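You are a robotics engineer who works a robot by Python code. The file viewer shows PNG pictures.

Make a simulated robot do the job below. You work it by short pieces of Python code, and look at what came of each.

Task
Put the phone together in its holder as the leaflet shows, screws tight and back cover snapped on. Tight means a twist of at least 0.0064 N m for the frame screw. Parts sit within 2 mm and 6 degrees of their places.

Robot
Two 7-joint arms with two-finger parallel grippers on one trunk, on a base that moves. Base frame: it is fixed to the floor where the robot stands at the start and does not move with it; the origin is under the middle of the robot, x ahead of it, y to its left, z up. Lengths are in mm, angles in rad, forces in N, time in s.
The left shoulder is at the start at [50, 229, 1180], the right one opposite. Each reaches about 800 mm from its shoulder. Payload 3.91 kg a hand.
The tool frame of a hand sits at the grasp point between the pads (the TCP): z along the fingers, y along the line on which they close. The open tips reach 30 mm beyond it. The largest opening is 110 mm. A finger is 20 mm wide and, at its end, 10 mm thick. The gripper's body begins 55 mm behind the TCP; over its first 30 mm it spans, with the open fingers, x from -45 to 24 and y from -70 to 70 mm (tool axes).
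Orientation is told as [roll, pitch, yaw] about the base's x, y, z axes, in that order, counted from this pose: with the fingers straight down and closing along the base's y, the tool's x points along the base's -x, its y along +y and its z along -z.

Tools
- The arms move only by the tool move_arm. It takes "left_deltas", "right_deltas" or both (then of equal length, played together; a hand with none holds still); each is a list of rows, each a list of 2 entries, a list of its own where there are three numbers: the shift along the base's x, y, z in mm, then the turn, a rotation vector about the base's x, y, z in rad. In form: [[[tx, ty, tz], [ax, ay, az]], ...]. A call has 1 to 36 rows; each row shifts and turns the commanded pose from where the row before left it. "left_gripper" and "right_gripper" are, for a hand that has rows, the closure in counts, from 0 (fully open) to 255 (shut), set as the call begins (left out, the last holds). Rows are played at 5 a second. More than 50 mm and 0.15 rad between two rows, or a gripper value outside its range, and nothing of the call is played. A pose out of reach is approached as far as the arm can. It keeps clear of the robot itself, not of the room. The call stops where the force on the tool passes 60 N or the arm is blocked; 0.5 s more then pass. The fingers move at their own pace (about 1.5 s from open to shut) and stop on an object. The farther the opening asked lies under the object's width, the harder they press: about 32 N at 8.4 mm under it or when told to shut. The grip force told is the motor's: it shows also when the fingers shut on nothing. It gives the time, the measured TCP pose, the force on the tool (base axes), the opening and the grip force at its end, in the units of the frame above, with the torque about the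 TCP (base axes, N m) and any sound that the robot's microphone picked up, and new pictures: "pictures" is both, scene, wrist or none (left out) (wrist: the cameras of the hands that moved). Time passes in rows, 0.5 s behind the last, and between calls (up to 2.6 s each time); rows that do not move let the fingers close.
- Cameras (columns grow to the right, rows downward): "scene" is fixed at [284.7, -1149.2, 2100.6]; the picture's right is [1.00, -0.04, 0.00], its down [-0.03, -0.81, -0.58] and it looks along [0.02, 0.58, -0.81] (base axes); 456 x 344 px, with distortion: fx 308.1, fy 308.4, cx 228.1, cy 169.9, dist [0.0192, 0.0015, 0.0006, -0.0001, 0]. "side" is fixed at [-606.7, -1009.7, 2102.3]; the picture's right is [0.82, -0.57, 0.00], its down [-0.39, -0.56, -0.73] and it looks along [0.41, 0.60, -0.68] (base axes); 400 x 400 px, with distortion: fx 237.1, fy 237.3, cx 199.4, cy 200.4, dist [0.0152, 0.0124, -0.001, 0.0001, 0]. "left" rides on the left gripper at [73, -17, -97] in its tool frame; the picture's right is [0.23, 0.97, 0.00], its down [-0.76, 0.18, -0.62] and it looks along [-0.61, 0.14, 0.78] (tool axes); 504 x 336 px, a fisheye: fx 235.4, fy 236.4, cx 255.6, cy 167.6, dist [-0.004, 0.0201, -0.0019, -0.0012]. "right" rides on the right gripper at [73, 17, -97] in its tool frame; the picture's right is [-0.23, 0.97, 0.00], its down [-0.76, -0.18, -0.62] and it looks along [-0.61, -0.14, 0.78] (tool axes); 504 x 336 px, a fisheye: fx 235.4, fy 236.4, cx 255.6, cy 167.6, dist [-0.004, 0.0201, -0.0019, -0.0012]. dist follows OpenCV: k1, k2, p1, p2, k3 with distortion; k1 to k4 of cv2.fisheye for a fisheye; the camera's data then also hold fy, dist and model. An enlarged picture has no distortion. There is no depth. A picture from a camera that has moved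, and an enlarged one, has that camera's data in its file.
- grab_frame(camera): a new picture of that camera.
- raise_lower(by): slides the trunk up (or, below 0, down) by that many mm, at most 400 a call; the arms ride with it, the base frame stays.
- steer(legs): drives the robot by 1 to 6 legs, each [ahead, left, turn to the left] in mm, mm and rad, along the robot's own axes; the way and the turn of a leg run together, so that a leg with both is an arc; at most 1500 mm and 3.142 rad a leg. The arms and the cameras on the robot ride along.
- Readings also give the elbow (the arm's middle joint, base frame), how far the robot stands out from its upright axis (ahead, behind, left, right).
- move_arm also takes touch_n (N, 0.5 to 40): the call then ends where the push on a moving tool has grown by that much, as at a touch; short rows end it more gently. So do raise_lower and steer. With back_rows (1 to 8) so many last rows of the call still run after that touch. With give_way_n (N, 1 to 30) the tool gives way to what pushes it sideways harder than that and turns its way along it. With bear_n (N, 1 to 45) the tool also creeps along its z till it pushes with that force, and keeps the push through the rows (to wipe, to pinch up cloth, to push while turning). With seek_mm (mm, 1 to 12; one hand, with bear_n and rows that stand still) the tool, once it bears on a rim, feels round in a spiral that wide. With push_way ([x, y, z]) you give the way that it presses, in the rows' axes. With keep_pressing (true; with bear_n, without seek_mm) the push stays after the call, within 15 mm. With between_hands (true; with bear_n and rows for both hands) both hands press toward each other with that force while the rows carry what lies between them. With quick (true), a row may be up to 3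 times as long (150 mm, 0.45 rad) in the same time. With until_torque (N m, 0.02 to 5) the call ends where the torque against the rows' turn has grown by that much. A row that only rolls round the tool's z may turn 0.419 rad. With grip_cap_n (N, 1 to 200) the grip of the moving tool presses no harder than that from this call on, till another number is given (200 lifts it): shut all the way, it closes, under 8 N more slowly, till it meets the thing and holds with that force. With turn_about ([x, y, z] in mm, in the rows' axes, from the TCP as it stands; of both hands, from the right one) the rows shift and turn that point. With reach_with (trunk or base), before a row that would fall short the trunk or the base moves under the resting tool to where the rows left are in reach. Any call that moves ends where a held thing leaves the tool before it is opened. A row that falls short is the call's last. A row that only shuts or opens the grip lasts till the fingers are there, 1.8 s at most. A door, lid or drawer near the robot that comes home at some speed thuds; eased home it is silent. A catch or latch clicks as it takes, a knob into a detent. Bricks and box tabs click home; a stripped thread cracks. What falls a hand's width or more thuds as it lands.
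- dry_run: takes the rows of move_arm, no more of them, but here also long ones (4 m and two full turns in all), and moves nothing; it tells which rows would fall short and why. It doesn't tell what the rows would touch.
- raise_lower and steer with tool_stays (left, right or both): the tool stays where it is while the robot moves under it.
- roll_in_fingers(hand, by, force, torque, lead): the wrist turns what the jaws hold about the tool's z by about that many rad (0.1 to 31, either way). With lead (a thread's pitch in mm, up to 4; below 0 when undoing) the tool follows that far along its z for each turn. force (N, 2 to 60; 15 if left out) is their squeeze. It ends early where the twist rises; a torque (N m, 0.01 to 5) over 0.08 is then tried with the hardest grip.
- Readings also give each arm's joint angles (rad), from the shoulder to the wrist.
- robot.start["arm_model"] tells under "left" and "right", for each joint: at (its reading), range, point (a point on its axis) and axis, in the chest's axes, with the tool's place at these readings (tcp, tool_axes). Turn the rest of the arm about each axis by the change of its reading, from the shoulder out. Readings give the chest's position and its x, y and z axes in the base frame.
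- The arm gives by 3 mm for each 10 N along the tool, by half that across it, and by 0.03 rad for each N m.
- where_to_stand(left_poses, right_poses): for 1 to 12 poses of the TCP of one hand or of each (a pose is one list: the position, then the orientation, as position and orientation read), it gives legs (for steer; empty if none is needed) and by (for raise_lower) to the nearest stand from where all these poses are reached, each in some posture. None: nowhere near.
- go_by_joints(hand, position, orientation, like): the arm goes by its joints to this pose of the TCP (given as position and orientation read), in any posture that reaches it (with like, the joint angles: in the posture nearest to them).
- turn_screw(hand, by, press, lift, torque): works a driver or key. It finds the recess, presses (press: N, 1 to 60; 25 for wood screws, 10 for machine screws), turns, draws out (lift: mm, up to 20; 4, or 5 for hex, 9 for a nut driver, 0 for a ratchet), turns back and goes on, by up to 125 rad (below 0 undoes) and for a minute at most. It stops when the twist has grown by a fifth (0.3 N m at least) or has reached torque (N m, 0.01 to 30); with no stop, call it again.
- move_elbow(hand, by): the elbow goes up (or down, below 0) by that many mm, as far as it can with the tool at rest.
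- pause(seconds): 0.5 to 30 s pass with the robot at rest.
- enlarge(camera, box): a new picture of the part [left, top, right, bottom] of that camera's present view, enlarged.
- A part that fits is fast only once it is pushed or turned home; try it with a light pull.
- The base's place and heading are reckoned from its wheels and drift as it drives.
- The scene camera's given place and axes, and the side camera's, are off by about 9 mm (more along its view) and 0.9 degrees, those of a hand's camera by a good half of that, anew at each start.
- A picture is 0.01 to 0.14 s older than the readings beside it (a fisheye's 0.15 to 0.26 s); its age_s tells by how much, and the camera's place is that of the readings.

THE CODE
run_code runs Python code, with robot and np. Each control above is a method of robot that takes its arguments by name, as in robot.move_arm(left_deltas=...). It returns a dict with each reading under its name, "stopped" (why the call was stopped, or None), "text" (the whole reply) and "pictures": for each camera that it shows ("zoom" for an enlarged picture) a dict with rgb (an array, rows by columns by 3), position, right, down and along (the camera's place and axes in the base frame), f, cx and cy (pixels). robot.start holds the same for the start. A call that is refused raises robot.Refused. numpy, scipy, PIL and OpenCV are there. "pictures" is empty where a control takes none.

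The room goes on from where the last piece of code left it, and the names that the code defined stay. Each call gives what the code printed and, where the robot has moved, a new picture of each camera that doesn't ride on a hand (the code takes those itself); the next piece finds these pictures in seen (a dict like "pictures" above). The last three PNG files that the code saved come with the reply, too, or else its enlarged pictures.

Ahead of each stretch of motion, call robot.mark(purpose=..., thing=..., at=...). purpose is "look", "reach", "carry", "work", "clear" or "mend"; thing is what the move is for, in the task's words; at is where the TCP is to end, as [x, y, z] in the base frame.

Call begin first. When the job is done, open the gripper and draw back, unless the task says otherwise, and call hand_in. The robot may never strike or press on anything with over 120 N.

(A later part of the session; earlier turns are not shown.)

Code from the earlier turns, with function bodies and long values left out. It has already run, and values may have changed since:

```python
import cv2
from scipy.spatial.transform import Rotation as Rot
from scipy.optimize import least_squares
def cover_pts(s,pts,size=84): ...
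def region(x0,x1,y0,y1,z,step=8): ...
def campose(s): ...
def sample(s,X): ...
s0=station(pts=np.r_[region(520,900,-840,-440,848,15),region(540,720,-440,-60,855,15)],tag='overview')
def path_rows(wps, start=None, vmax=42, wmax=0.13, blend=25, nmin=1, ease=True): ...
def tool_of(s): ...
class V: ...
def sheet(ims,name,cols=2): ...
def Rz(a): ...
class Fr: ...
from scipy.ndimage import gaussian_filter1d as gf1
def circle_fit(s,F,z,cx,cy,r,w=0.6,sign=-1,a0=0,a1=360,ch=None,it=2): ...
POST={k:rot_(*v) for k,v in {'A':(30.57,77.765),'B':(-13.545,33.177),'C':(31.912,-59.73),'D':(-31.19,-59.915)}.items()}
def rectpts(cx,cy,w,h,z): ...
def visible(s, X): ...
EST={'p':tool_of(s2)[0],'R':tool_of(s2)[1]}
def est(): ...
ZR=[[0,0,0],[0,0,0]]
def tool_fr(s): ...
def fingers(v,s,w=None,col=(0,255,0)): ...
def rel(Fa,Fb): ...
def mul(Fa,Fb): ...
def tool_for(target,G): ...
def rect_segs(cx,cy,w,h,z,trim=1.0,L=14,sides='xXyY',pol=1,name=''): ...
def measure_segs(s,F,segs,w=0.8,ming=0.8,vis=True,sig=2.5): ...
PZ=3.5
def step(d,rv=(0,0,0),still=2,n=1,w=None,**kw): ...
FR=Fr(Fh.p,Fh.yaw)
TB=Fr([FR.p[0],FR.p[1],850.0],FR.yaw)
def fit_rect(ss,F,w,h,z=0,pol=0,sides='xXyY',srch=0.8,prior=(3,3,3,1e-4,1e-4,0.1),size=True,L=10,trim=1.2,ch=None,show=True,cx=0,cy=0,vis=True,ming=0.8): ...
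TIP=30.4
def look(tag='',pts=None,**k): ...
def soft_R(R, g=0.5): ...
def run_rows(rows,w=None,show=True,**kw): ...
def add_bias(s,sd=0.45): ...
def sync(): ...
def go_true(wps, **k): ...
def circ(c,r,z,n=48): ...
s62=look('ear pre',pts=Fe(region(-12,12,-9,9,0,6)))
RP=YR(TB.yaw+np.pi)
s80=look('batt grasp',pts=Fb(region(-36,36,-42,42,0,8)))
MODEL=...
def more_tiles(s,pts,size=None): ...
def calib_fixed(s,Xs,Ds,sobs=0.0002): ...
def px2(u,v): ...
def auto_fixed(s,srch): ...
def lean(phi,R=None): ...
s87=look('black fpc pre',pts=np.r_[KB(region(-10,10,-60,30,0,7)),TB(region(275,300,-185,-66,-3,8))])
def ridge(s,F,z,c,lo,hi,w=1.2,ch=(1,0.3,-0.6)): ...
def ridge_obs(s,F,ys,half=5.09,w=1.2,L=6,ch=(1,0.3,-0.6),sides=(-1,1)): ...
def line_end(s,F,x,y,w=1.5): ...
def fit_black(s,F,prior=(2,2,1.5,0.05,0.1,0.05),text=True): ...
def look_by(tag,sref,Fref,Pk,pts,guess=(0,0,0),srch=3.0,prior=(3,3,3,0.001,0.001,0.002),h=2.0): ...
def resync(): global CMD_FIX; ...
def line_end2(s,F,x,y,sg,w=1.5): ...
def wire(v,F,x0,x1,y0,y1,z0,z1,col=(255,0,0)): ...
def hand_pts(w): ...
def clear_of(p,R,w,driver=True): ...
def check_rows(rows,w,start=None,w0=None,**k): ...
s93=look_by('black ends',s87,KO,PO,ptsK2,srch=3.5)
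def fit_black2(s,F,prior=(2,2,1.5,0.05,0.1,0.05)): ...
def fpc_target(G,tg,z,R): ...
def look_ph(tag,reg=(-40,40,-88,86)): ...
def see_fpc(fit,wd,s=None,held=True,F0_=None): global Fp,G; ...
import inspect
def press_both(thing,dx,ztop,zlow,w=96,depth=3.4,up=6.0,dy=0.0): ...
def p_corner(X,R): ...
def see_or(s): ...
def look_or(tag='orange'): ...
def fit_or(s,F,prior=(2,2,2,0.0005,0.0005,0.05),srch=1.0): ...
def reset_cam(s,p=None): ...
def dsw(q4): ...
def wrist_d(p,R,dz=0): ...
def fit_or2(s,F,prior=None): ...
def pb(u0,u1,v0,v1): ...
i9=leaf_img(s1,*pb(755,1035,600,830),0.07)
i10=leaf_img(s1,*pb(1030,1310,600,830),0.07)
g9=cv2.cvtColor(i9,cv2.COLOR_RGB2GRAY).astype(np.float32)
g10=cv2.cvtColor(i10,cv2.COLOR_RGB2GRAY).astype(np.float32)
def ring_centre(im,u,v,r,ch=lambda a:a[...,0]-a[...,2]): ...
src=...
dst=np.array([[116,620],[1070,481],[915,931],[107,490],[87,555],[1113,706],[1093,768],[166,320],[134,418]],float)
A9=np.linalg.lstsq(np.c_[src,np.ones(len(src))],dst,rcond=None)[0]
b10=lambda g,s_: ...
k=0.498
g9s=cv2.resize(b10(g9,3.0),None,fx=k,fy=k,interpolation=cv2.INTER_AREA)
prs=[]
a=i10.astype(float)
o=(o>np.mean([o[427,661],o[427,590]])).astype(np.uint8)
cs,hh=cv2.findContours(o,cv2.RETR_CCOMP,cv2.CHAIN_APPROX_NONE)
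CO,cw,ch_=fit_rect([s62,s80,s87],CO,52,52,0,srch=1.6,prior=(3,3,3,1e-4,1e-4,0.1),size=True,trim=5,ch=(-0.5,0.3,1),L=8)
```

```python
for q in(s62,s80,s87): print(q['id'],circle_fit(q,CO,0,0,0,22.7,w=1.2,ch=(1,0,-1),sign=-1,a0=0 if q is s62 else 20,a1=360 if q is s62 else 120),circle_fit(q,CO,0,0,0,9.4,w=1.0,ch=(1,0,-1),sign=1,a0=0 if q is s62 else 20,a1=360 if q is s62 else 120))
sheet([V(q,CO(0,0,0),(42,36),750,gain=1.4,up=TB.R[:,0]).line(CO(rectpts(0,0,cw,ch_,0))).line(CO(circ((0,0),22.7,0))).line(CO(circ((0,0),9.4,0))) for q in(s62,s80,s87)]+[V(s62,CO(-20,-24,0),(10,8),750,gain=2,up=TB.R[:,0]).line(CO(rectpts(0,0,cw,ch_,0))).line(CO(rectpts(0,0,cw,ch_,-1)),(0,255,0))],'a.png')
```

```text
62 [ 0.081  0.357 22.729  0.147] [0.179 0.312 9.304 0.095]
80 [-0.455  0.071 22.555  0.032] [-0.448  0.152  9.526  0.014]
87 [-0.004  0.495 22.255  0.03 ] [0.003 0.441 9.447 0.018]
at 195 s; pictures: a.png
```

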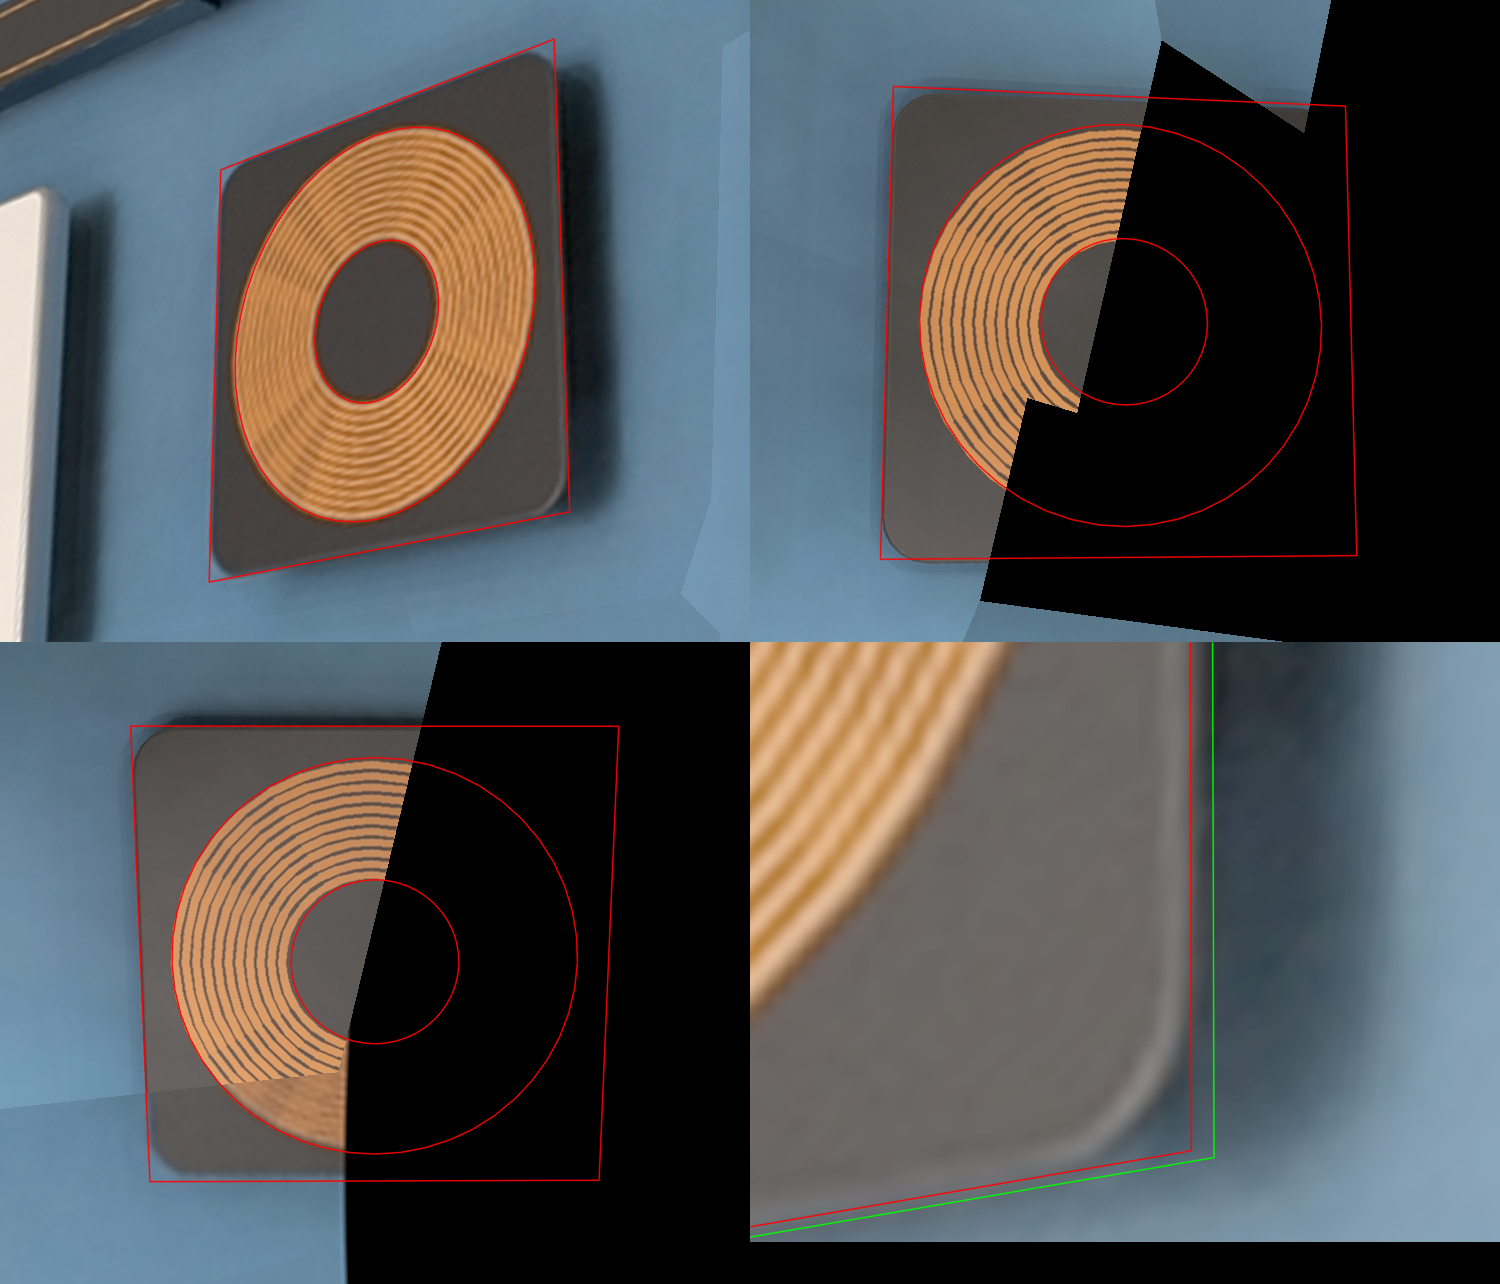

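```python
sync();c=est();CO=Fr(TB(196.1,-180.9,-0.3),TB.yaw)
pC=CO(0,0,-2.4)-RP@[0,-0.1,TIP]
via=TB(95,-125,0);via[2]=c[0][2]+22
wps=[(c[0]+[0,0,22],c[1]),(via,lean(np.radians(12),RP)),(pC+[-6,5,24],RP),(pC+[0,0,10],RP)]
m=check_rows(path_rows(wps,start=c,blend=14),62,w0=96)
if m[2]>12 and m[3]>5:
    robot.mark(purpose='reach',thing='charging coil',at=pC.round(1).tolist())
    r=go_true(wps,tail=(pC,[0.45,0.35,0.2]),still=3,w=62,blend=14)
    s=look('coil',pts=CO(region(-28,28,-28,28,0,9)))
    v=V(s,CO(0,0,0),(45,32),1400,gain=1.3,up=TB.R[:,0]).line(CO(rectpts(0,0,52,52,0))).line(CO(circ((0,0),22.6,0)));fingers(v,s);sheet([v],'a.png')
```

```text
clear: driver, its stand, leaflet, wall, lowest z [120.9 128.3  54.8   8.    7.3] at [7 7 3 7 7] of 8
t 198.0 p [798.1, -580.7, 878.8] o [0.002, -0.005, 3.056] F [-0.1, -0.2, -0.2] M [0.02, 0.01, 0.0] w 62.2 g 0.1 chest [294.6, -219.6, 1226.0]  
st 115 lm 13/28 inl 13 med 0.70 e [ 3.1   1.1  -0.25  3.23 -2.41  5.35] sd [0.12 0.09 0.16 2.17 2.82 1.22] 
   tool [ 799.13 -581.02  878.16] [-0.003 -0.002  3.06 ]
   vs expected [ 1.04 -0.56  0.16  2.88  1.98  4.16]
at 198 s; pictures: scene, side, a.png
```

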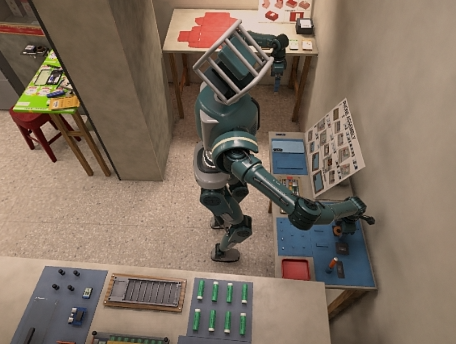

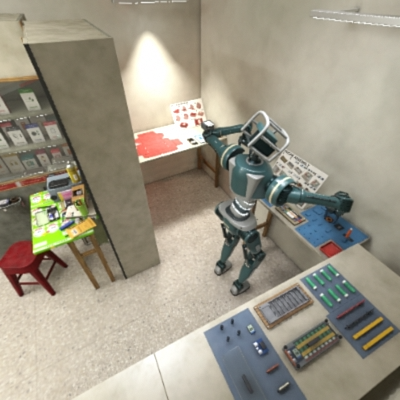

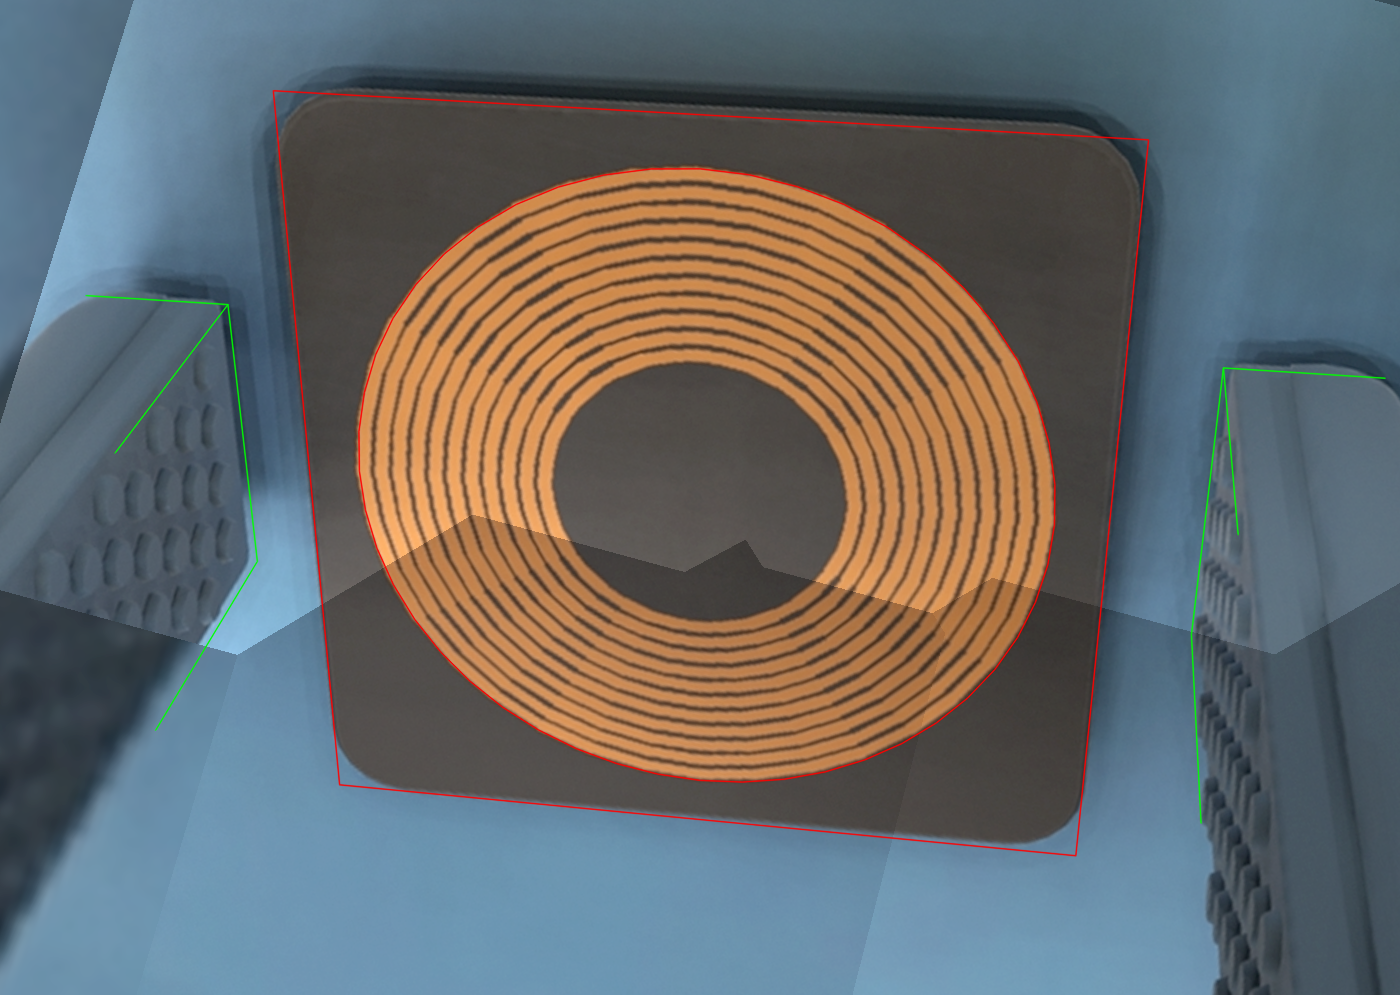

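```python
add_bias(s);sync();sCO=s
ro=circle_fit(s,CO,0,0,0,22.6,w=0.5,ch=(1,0,-1),sign=-1);ri=circle_fit(s,CO,0,0,0,9.4,w=0.5,ch=(1,0,-1),sign=1);print(ro,ri)
RCO=(ro[2],ri[2])
def hit(s,F,d,z=0):
    C=F.inv(campose(s)[0]);D=(F.R.T@np.atleast_2d(d).T).T;return C+D*((z-C[2])/D[:,2])[:,None]
def fit_coil(s,F,prior=(2,2,2,0.02,0.02,0.05),show=True):
    Cc=campose(s)[0]
    for w in(0.55,0.3):
        obs=[]
        for r0,sg in((RCO[0],-1),(RCO[1],1)):
            an=np.radians(np.arange(0,360,6));rr=np.arange(r0-w*(1 if sg<0 else 2.5),r0+w*(2.5 if sg<0 else 1),0.02);A_,R_=np.meshgrid(an,rr,indexing='ij')
            im=sample(s,F(np.stack([R_*np.cos(A_),R_*np.sin(A_),0*A_],-1)))[0].astype(float);m=sg*(gf1(im,3,axis=1,order=1,mode='nearest')@np.array([1,0,-1.]))
            for a,row in zip(an,m):
                P=F(rr[row.argmax()]*np.cos(a),rr[row.argmax()]*np.sin(a),0)
                if row.max()>1 and visible(s,P): obs.append(((P-Cc)/np.linalg.norm(P-Cc),r0))
        D=np.array([o[0] for o in obs]);R0=np.array([o[1] for o in obs]);F1=F
        mk=lambda v:Fr(F1.p+F1.R@v[:3],R=F1.R@Rot.from_rotvec([v[3]*.01,v[4]*.01,0]).as_matrix())
        q=least_squares(lambda v:np.r_[(np.linalg.norm(hit(s,mk(v),D)[:,:2],axis=1)-R0)/0.04,v[:3]/2,v[3:]/(prior[3]*100)],np.zeros(5),loss='soft_l1');F=mk(q.x)
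    ob=measure_segs(s,F,rect_segs(0,0,51.7,51.7,-0.1,trim=5,L=6,sides='xX',pol=0),0.7)
    if len(ob)>3:
        ya=[]
        for sd in'xX':
            P=np.array([hit(s,F,to_w(s,o[2]))[0] for o in ob if o[1]['side']==sd])
            if len(P)>2: ya.append(-np.median([(a[0]-b[0])/(a[1]-b[1]) for i,a in enumerate(P) for b in P[:i]]))
        if show: print('  yaw',np.round(ya,4),'n',len(obs),'res %.3f'%(np.median(np.abs(q.fun))*0.04))
        F=Fr(F.p,R=F.R@Rz(np.mean(ya)))
    return F
def to_w(s,d): return campose(s)[1]@d
CO=fit_coil(s,CO);print(rel(TB,CO),rel(tool_fr(s),CO).p)
r=run_rows([ZR,ZR,ZR],w=49.3)
s=look('coil held',pts=CO(region(-28,28,-28,28,0,9)));Fp=fit_coil(s,CO);G=rel(tool_fr(s),Fp);print(rel(CO,Fp),G.p)
v=V(s,CO(0,0,0),(45,32),1000,gain=1.3,up=TB.R[:,0]).line(Fp(rectpts(0,0,51.7,51.7,0))).line(Fp(circ((0,0),RCO[0],0)));fingers(v,s);sheet([v],'a.png')
```

```text
[ 0.116  0.123 22.54   0.036] [0.122 0.103 9.579 0.021]
  yaw [0.006 0.004] n 120 res 0.027
Fr([ 196.2  -180.79   -0.33], yaw 0.0053, up [-0.002 -0.003]) [-0.919 -0.604 28.188]
t 199.0 p [798.1, -580.7, 878.9] o [0.002, -0.005, 3.056] F [0.6, -0.1, -0.1] M [-0.03, 0.0, 0.0] w 51.5 g 8.0 chest [294.5, -219.6, 1226.0]  
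st 116 lm 13/28 inl 12 med 0.85 e [ 3.54  1.54  0.67  1.67 -5.12  5.61] sd [0.13 0.11 0.18 2.41 2.83 1.36] 
   tool [ 799.59 -580.58  879.16] [-0.001  0.001  3.06 ]
   vs expected [ 0.97  0.17  1.06 -1.61 -2.85  0.16]
  yaw [ 0.002 -0.   ] n 120 res 0.028
Fr([ 0.57 -0.22  1.07], yaw 0.0011, up [-0.004  0.007]) [-0.861  0.062 28.114]
at 199 s; pictures: scene, side, a.png
```

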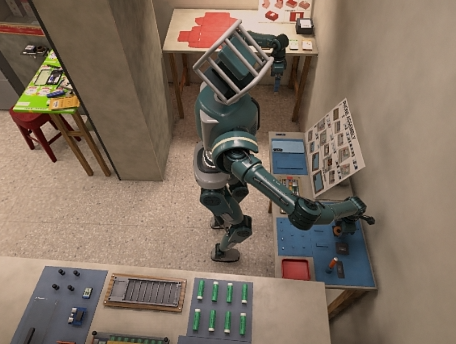

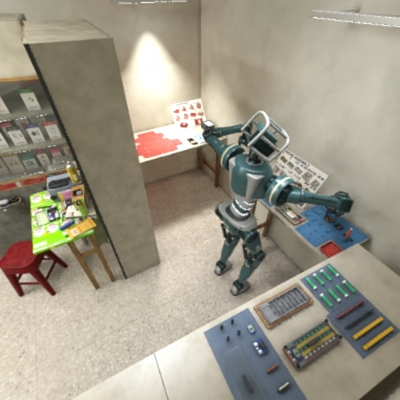

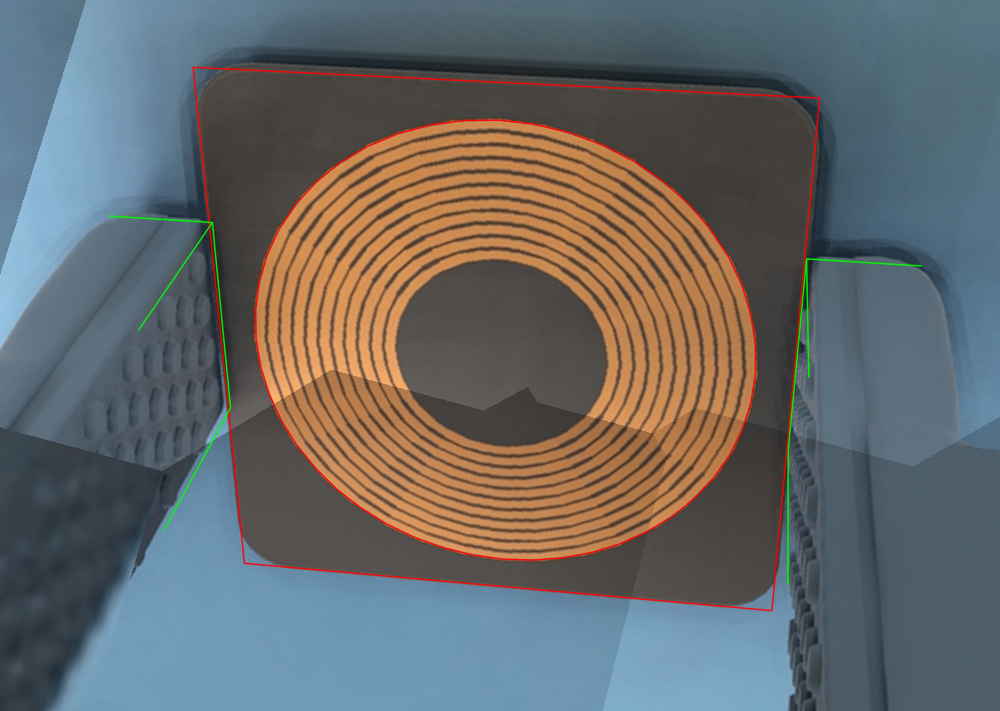

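```python
cover_pts(s,TB(region(168,226,-292,-234,0,9)));sSH=s
c=(sCO and est());EST['p'],EST['R']=tool_of(sCO);c=est()
TCO=Fr(FR(7.0,-13.65,0),FR.yaw);tg=TCO
T0=Fr(c[0],R=c[1]);Fh=mul(T0,G);G=rel(T0,Fr(Fh.p,Fh.yaw))
R1=soft_R(tool_for(tg,G)[1]);p1=tg(0,0,8.6)-R1@G.p
via=TB(45,-85,0);via[2]=p1[2]+20
wps=[(c[0]+[-2,0,22],c[1]),(via,R1),(p1+[0,-4,15],R1),(p1+[0,0,7],R1)]
m=check_rows(path_rows(wps,start=c,blend=14),51.5)
# drop landmarks that the cables now cover
for k in list(MODEL):
    sr,F_,Pk,h_=MODEL[k];Q=FR.inv(F_(Pk));hid=((np.abs(Q[:,0]-20.2)<9)|(np.abs(Q[:,0]+1.3)<6.5))&(np.abs(Q[:,1]+16.7)<57);MODEL[k]=(sr,F_,Pk[~hid],h_);print(k,len(Pk),(~hid).sum())
def see_coil(held=True,F0_=None,s=None):
    global G,Fp
    s=s or look_ph('coil');T_=tool_fr(s);Fp=fit_coil(s,F0_ or mul(T_,G))
    if held: G=rel(T_,Fp)
    print('coil',rel(tg,Fp),'G',G.p.round(2),'tips',FR.inv(T_([[x,y*(s['w']/2+2),TIP] for y in(1,-1) for x in(-9.8,9.8)])).round(1).tolist())
    v=V(s,tg(0,0,3),(68,38),1400,gain=1.3,up=FR.R[:,0]).line(tg(rectpts(0,0,52,52,4.3)),(0,255,0)).line(Fp(circ((0,0),RCO[0],0)))
    for k in POST: v.line(FR(circ(POST[k],2.8,PZ)))
    sheet([v],'b.png');return s
if m[2]>12 and m[3]>5:
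    robot.mark(purpose='carry',thing='charging coil',at=(p1-[0,0,3]).round(1).tolist())
    r=go_true(wps,tail=(p1,[0.6,0.4]),still=3,blend=14)
    s=see_coil()
```

```text
clear: driver, its stand, leaflet, wall, lowest z [120.4 131.5  64.6   8.1   6.3] at [0 0 3 0 0] of 8
sub 9 7
main 15 8
sub2 11 9
batt 25 11
t 201.7 p [623.7, -395.9, 896.3] o [0.002, -0.005, 3.056] F [0.4, 0.3, -0.1] M [-0.01, 0.01, 0.0] w 51.5 g 7.7 chest [293.7, -218.6, 1229.1]  
st 117 lm 19/32 inl 17 med 0.55 e [ 1.77 -0.23 -1.13  2.23  1.87  2.04] sd [0.07 0.06 0.04 0.54 0.72 0.34] 
   tool [ 624.58 -397.51  893.47] [ 0.    -0.007  3.055]
   vs expected [-0.55 -0.42  0.21 -2.54  4.65 -4.42]
  n 0 28 med res 0.007 out 1 sd [0.01 0.02 0.03] [0.8 1.4 0.4] dsize []
   {'sub': 7, 'main': 7, 'sub2': 9, 'batt': 1} ['A', 'C'] frame fix Fr([ 0.08 -0.14  0.12], yaw 0.0006, up [0.001 0.001])
  yaw [-0.    -0.001] n 120 res 0.028
coil Fr([-0.74 -0.42  8.62], yaw 0.0003, up [0.002 0.004]) G [-0.88  0.06 28.18] tips [[-2.7, -41.7, 6.4], [16.9, -41.8, 6.3], [-2.6, 13.8, 6.5], [17.0, 13.7, 6.4]]
at 202 s; pictures: scene, side, b.png
```

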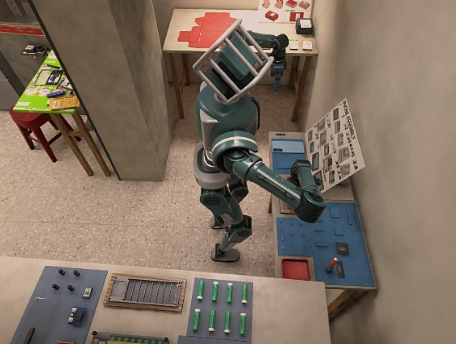

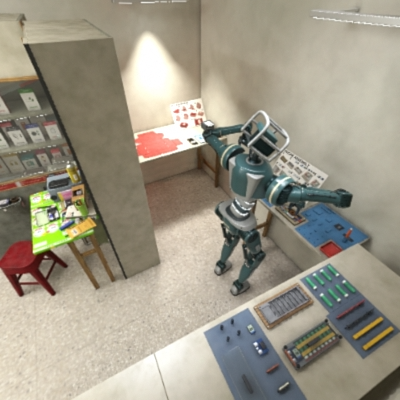

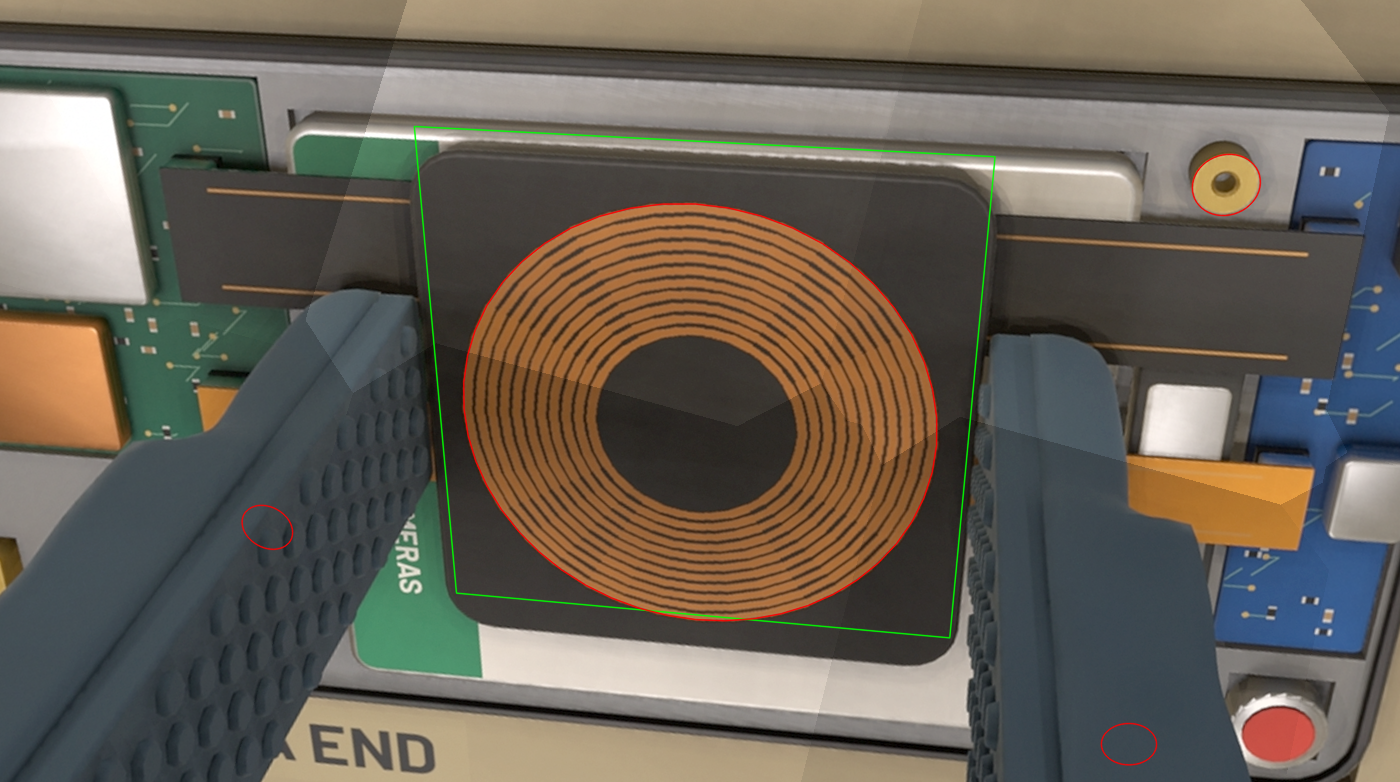

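```python
add_bias(s);d=TB.R@[0.9,0.4,0]
r=run_rows([[(d+[0,0,-1.8]).tolist(),[0,0,0]],[[0,0,-1.2],[0,0,0]],ZR,ZR,ZR])
s=see_coil()
```

```text
t 202.9 p [626.5, -396.3, 891.2] o [0.002, -0.003, 3.056] F [-0.2, 0.6, 2.4] M [-0.03, -0.02, -0.01] w 51.5 g 7.8 chest [293.7, -218.5, 1229.1]  
st 118 lm 19/32 inl 17 med 0.66 e [ 2.15  1.15 -0.47  1.4   2.16  0.84] sd [0.06 0.06 0.04 0.55 0.68 0.32] 
   tool [ 626.05 -397.6   890.33] [ 0.    -0.004  3.055]
   vs expected [ 0.65 -0.51 -0.01 -1.42 -1.81 -0.08]
  n 0 25 med res 0.016 out 0 sd [0.02 0.02 0.04] [0.8 1.5 0.4] dsize []
   {'sub': 7, 'main': 5, 'sub2': 9, 'batt': 0} ['A', 'C'] frame fix Fr([ 0.08 -0.12  0.17], yaw -0.0003, up [0.002 0.002])
  yaw [-0.    -0.025] n 120 res 0.028
coil Fr([ 0.76 -0.4   5.41], yaw -0.0122, up [-0.004  0.002]) G [-0.93  0.07 28.2 ] tips [[-1.1, -41.7, 3.2], [18.5, -41.7, 3.1], [-1.1, 13.8, 3.3], [18.5, 13.8, 3.2]]
at 203 s; pictures: scene, side, b.png
```

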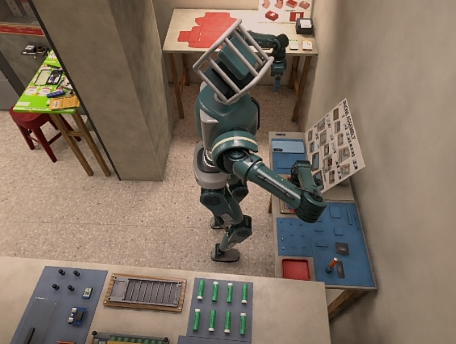

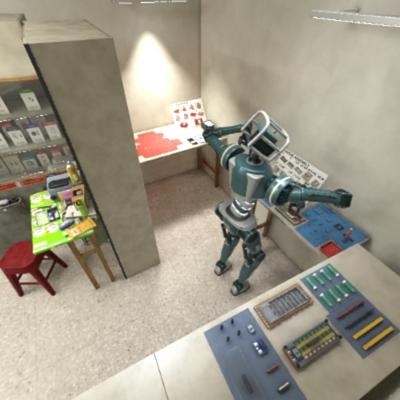

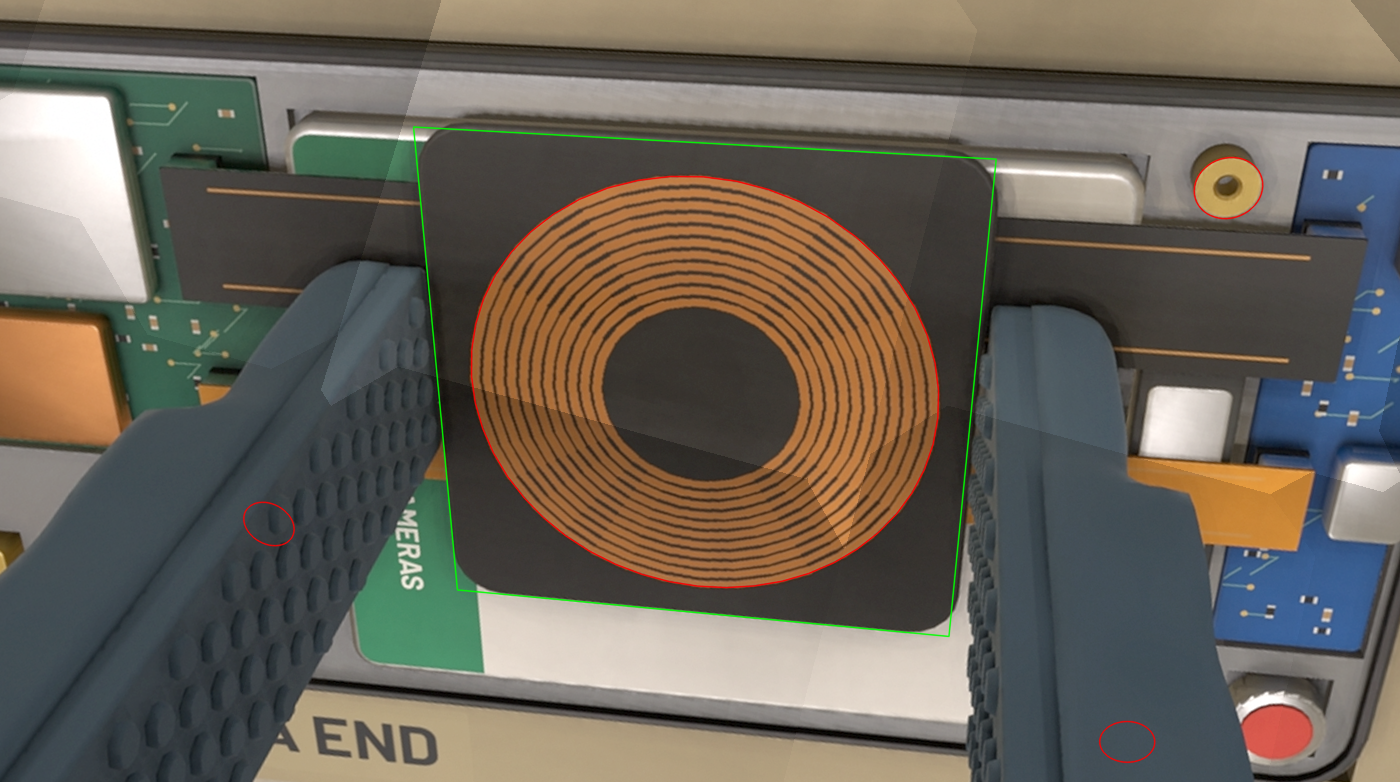

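```python
r=step(TB.R@[-0.55,0.45,0.4],still=3)
s=see_coil()
```

```text
t 204.0 p [626.5, -396.2, 891.2] o [0.004, -0.003, 3.054] F [3.2, -2.8, 3.0] M [-0.05, -0.08, -0.03] w 51.5 g 7.9 chest [293.7, -218.6, 1229.1]  
st 119 lm 19/32 inl 17 med 0.60 e [ 2.08  1.07 -0.53  3.22  3.27  1.76] sd [0.06 0.06 0.04 0.55 0.67 0.3 ] 
   tool [ 625.91 -397.62  890.27] [-0.    -0.004  3.054]
   vs expected [ 0.51 -0.59 -0.28 -1.09  2.39 -0.8 ]
  n 0 25 med res 0.018 out 0 sd [0.02 0.02 0.04] [0.8 1.5 0.4] dsize []
   {'sub': 7, 'main': 5, 'sub2': 9, 'batt': 0} ['A', 'C'] frame fix Fr([ 0.04 -0.13  0.14], yaw -0.0004, up [0.002 0.001])
  yaw [0.013 0.012] n 120 res 0.029
coil Fr([ 0.64 -0.39  5.35], yaw 0.0002, up [-0.003  0.003]) G [-0.95  0.06 28.24] tips [[-1.3, -41.7, 3.2], [18.3, -41.7, 3.1], [-1.2, 13.8, 3.3], [18.4, 13.8, 3.2]]
at 204 s; pictures: scene, side, b.png
```

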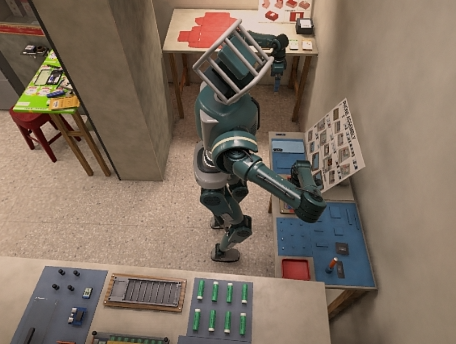

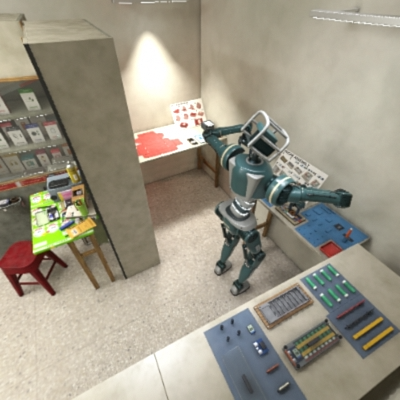

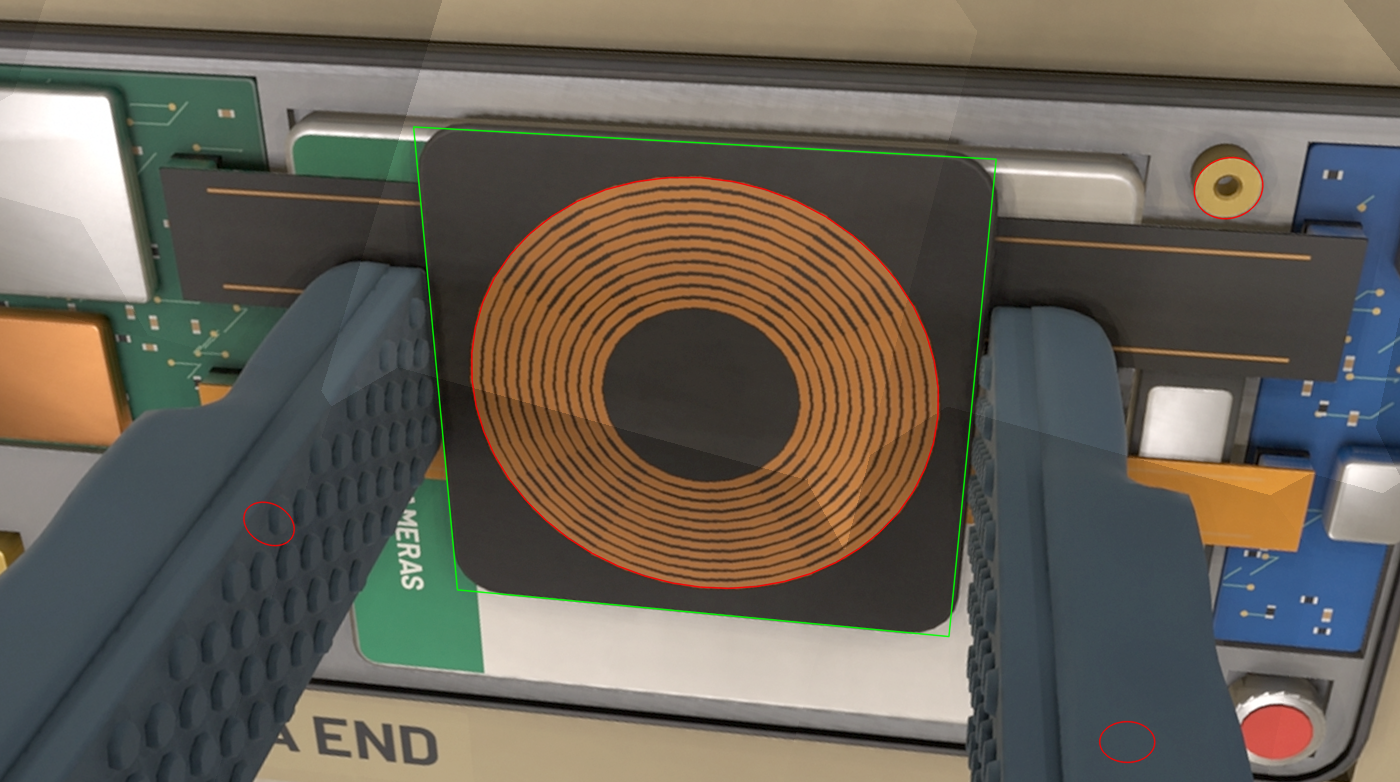

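```python
r=step([0,0,1.0],still=3)
s=see_coil()
```

```text
t 204.9 p [625.6, -396.0, 892.3] o [0.002, -0.005, 3.056] F [-0.3, -0.2, -0.4] M [-0.01, 0.0, 0.02] w 51.5 g 8.5 chest [293.8, -218.6, 1229.1]  
st 120 lm 20/33 inl 18 med 1.06 e [ 1.08  1.32 -1.25  2.79  4.05  1.22] sd [0.06 0.06 0.04 0.58 0.68 0.3 ] 
   tool [ 624.96 -397.02  891.28] [-0.001 -0.006  3.055]
   vs expected [-0.86  0.5   0.14 -0.44  3.94  0.17]
  n 0 28 med res 0.010 out 1 sd [0.01 0.02 0.03] [0.8 1.5 0.4] dsize []
   {'sub': 7, 'main': 7, 'sub2': 9, 'batt': 1} ['A', 'C'] frame fix Fr([-0.03 -0.16  0.05], yaw -0.0002, up [-0.    -0.001])
  yaw [-0.002 -0.001] n 120 res 0.029
coil Fr([-0.37  0.2   6.36], yaw -0.0006, up [-0.001  0.003]) G [-0.99  0.04 28.33] tips [[-2.2, -41.1, 4.3], [17.4, -41.2, 4.2], [-2.2, 14.4, 4.4], [17.4, 14.3, 4.2]]
at 205 s; pictures: scene, side, b.png
```

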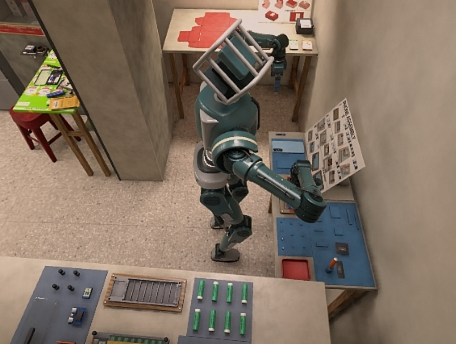

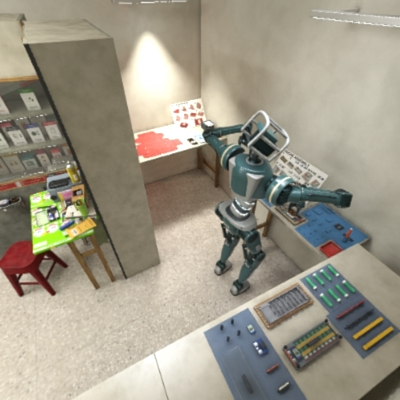

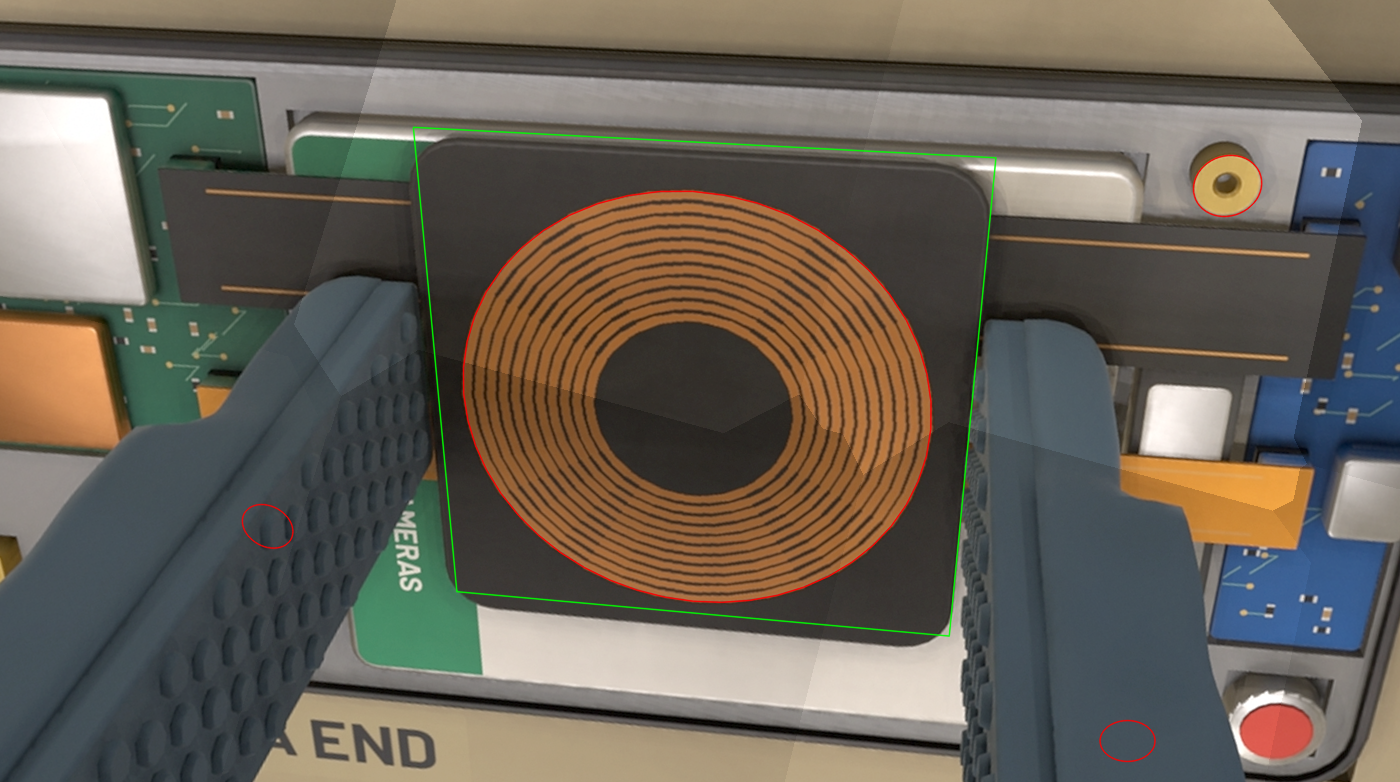

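```python
robot.mark(purpose='clear',thing='charging coil',at=EST['p'].round(1).tolist())
r=run_rows([ZR,ZR,ZR],w=58)
s=see_coil(held=False,F0_=Fr(tg(-0.37,0.2,4.3),tg.yaw))
```

```text
t 205.9 p [625.7, -396.1, 892.4] o [0.002, -0.005, 3.056] F [0.1, 1.1, 0.5] M [0.01, -0.02, 0.0] w 57.7 g 0.0 chest [293.7, -218.6, 1229.1]  
st 121 lm 21/34 inl 19 med 0.70 e [ 1.26  1.38 -1.21  2.73  4.11  1.23] sd [0.06 0.05 0.04 0.54 0.64 0.29] 
   tool [ 625.16 -397.07  891.41] [-0.001 -0.006  3.055]
   vs expected [ 0.13 -0.23  0.17  0.61 -0.47 -0.3 ]
  n 0 26 med res 0.009 out 2 sd [0.02 0.02 0.03] [0.9 1.6 0.4] dsize []
   {'sub': 7, 'main': 4, 'sub2': 9, 'batt': 2} ['A', 'C'] frame fix Fr([-0.01 -0.13  0.07], yaw 0.0001, up [-0.001 -0.   ])
  yaw [-0.001 -0.001] n 120 res 0.028
coil Fr([-0.11  0.17  4.66], yaw -0.0007, up [-0.001 -0.003]) G [-0.99  0.04 28.33] tips [[-2.1, -44.3, 4.4], [17.5, -44.3, 4.3], [-2.0, 17.4, 4.5], [17.6, 17.4, 4.3]]
at 206 s; pictures: scene, side, b.png
```

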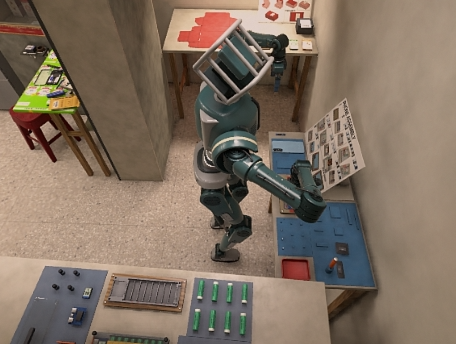

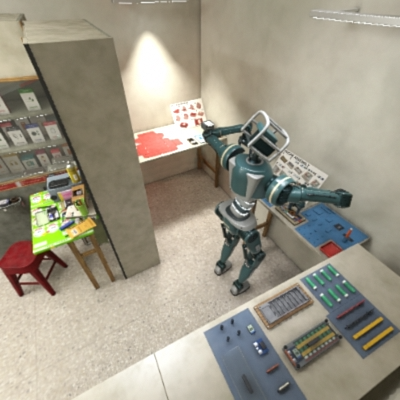

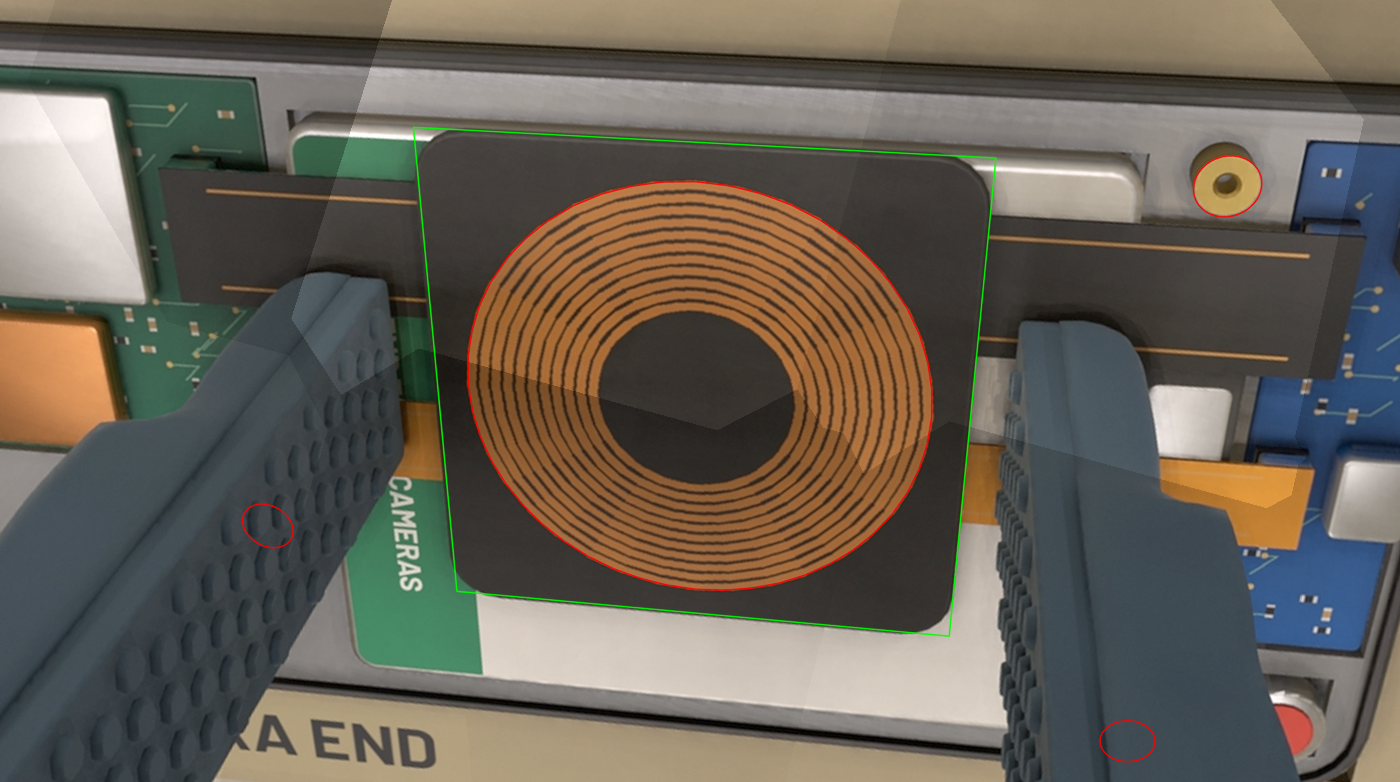

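```python
add_bias(s);sync()
r=press_both('charging coil',0.0,4.4,4.35,w=30,up=4.5,depth=2.6)
```

```text
t 206.5 p [624.6, -396.4, 898.0] o [0.002, -0.005, 3.056] F [-0.5, 0.3, -0.4] M [-0.01, 0.03, -0.01] w 57.7 g 0.1 chest [293.7, -218.6, 1229.1]  
t 208.3 p [626.0, -396.0, 891.6] o [0.004, -0.003, 3.056] F [-1.4, -2.6, 5.1] M [-0.02, 0.02, -0.01] w 30.3 g 0.1 chest [293.4, -218.7, 1229.1]  ['heard: snap']
at 208 s; pictures: scene, side
```

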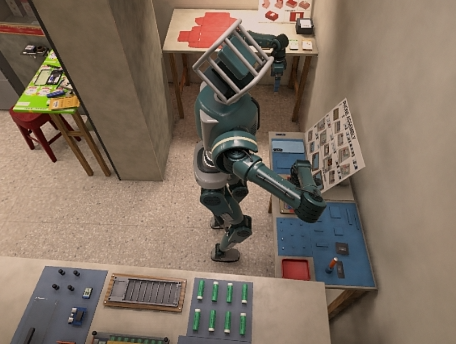

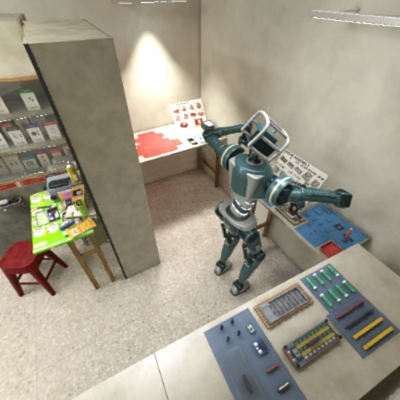

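```python
s=see_coil(held=False,F0_=Fr(tg(-0.1,0.2,4.6),tg.yaw));sCoilDone=s
MS=Fr(TB(196,-262,0.2),TB.yaw)
a=[V(q,MS(0,0,0),(40,36),750,gain=1.8,up=TB.R[:,0]) for q in(s62,s0,sSH,sCO)];sheet(a,'a.png');VM=a
print([TB.inv(campose(q)[0]).round() for q in(s62,s0,sSH)])
```

```text
st 122 lm 16/32 inl 14 med 1.14 e [ 1.19  1.23 -1.23  2.68  2.33  0.8 ] sd [0.06 0.09 0.05 0.77 0.89 0.27] 
   tool [ 625.13 -397.08  891.24] [ 0.001 -0.003  3.054]
   vs expected [-0.26 -0.64  2.19 -1.9  -3.88 -0.62]
  n 0 28 med res 0.009 out 0 sd [0.01 0.02 0.03] [0.8 1.4 0.4] dsize []
   {'sub': 7, 'main': 8, 'sub2': 9, 'batt': 0} ['A', 'C'] frame fix Fr([-0.05 -0.23 -0.03], yaw -0.0004, up [-0.002 -0.   ])
  yaw [-0.004 -0.002] n 89 res 0.028
coil Fr([-0.19  0.21  4.34], yaw -0.0027, up [ 0.003 -0.006]) G [-0.99  0.04 28.33] tips [[-1.9, -30.6, 4.4], [17.7, -30.6, 4.3], [-1.9, 3.7, 4.3], [17.7, 3.7, 4.2]]
[array([ 126., -320.,  152.]), array([ -62., -177.,  337.]), array([ 272., -200.,  130.])]
at 208 s; pictures: b.png, a.png
```

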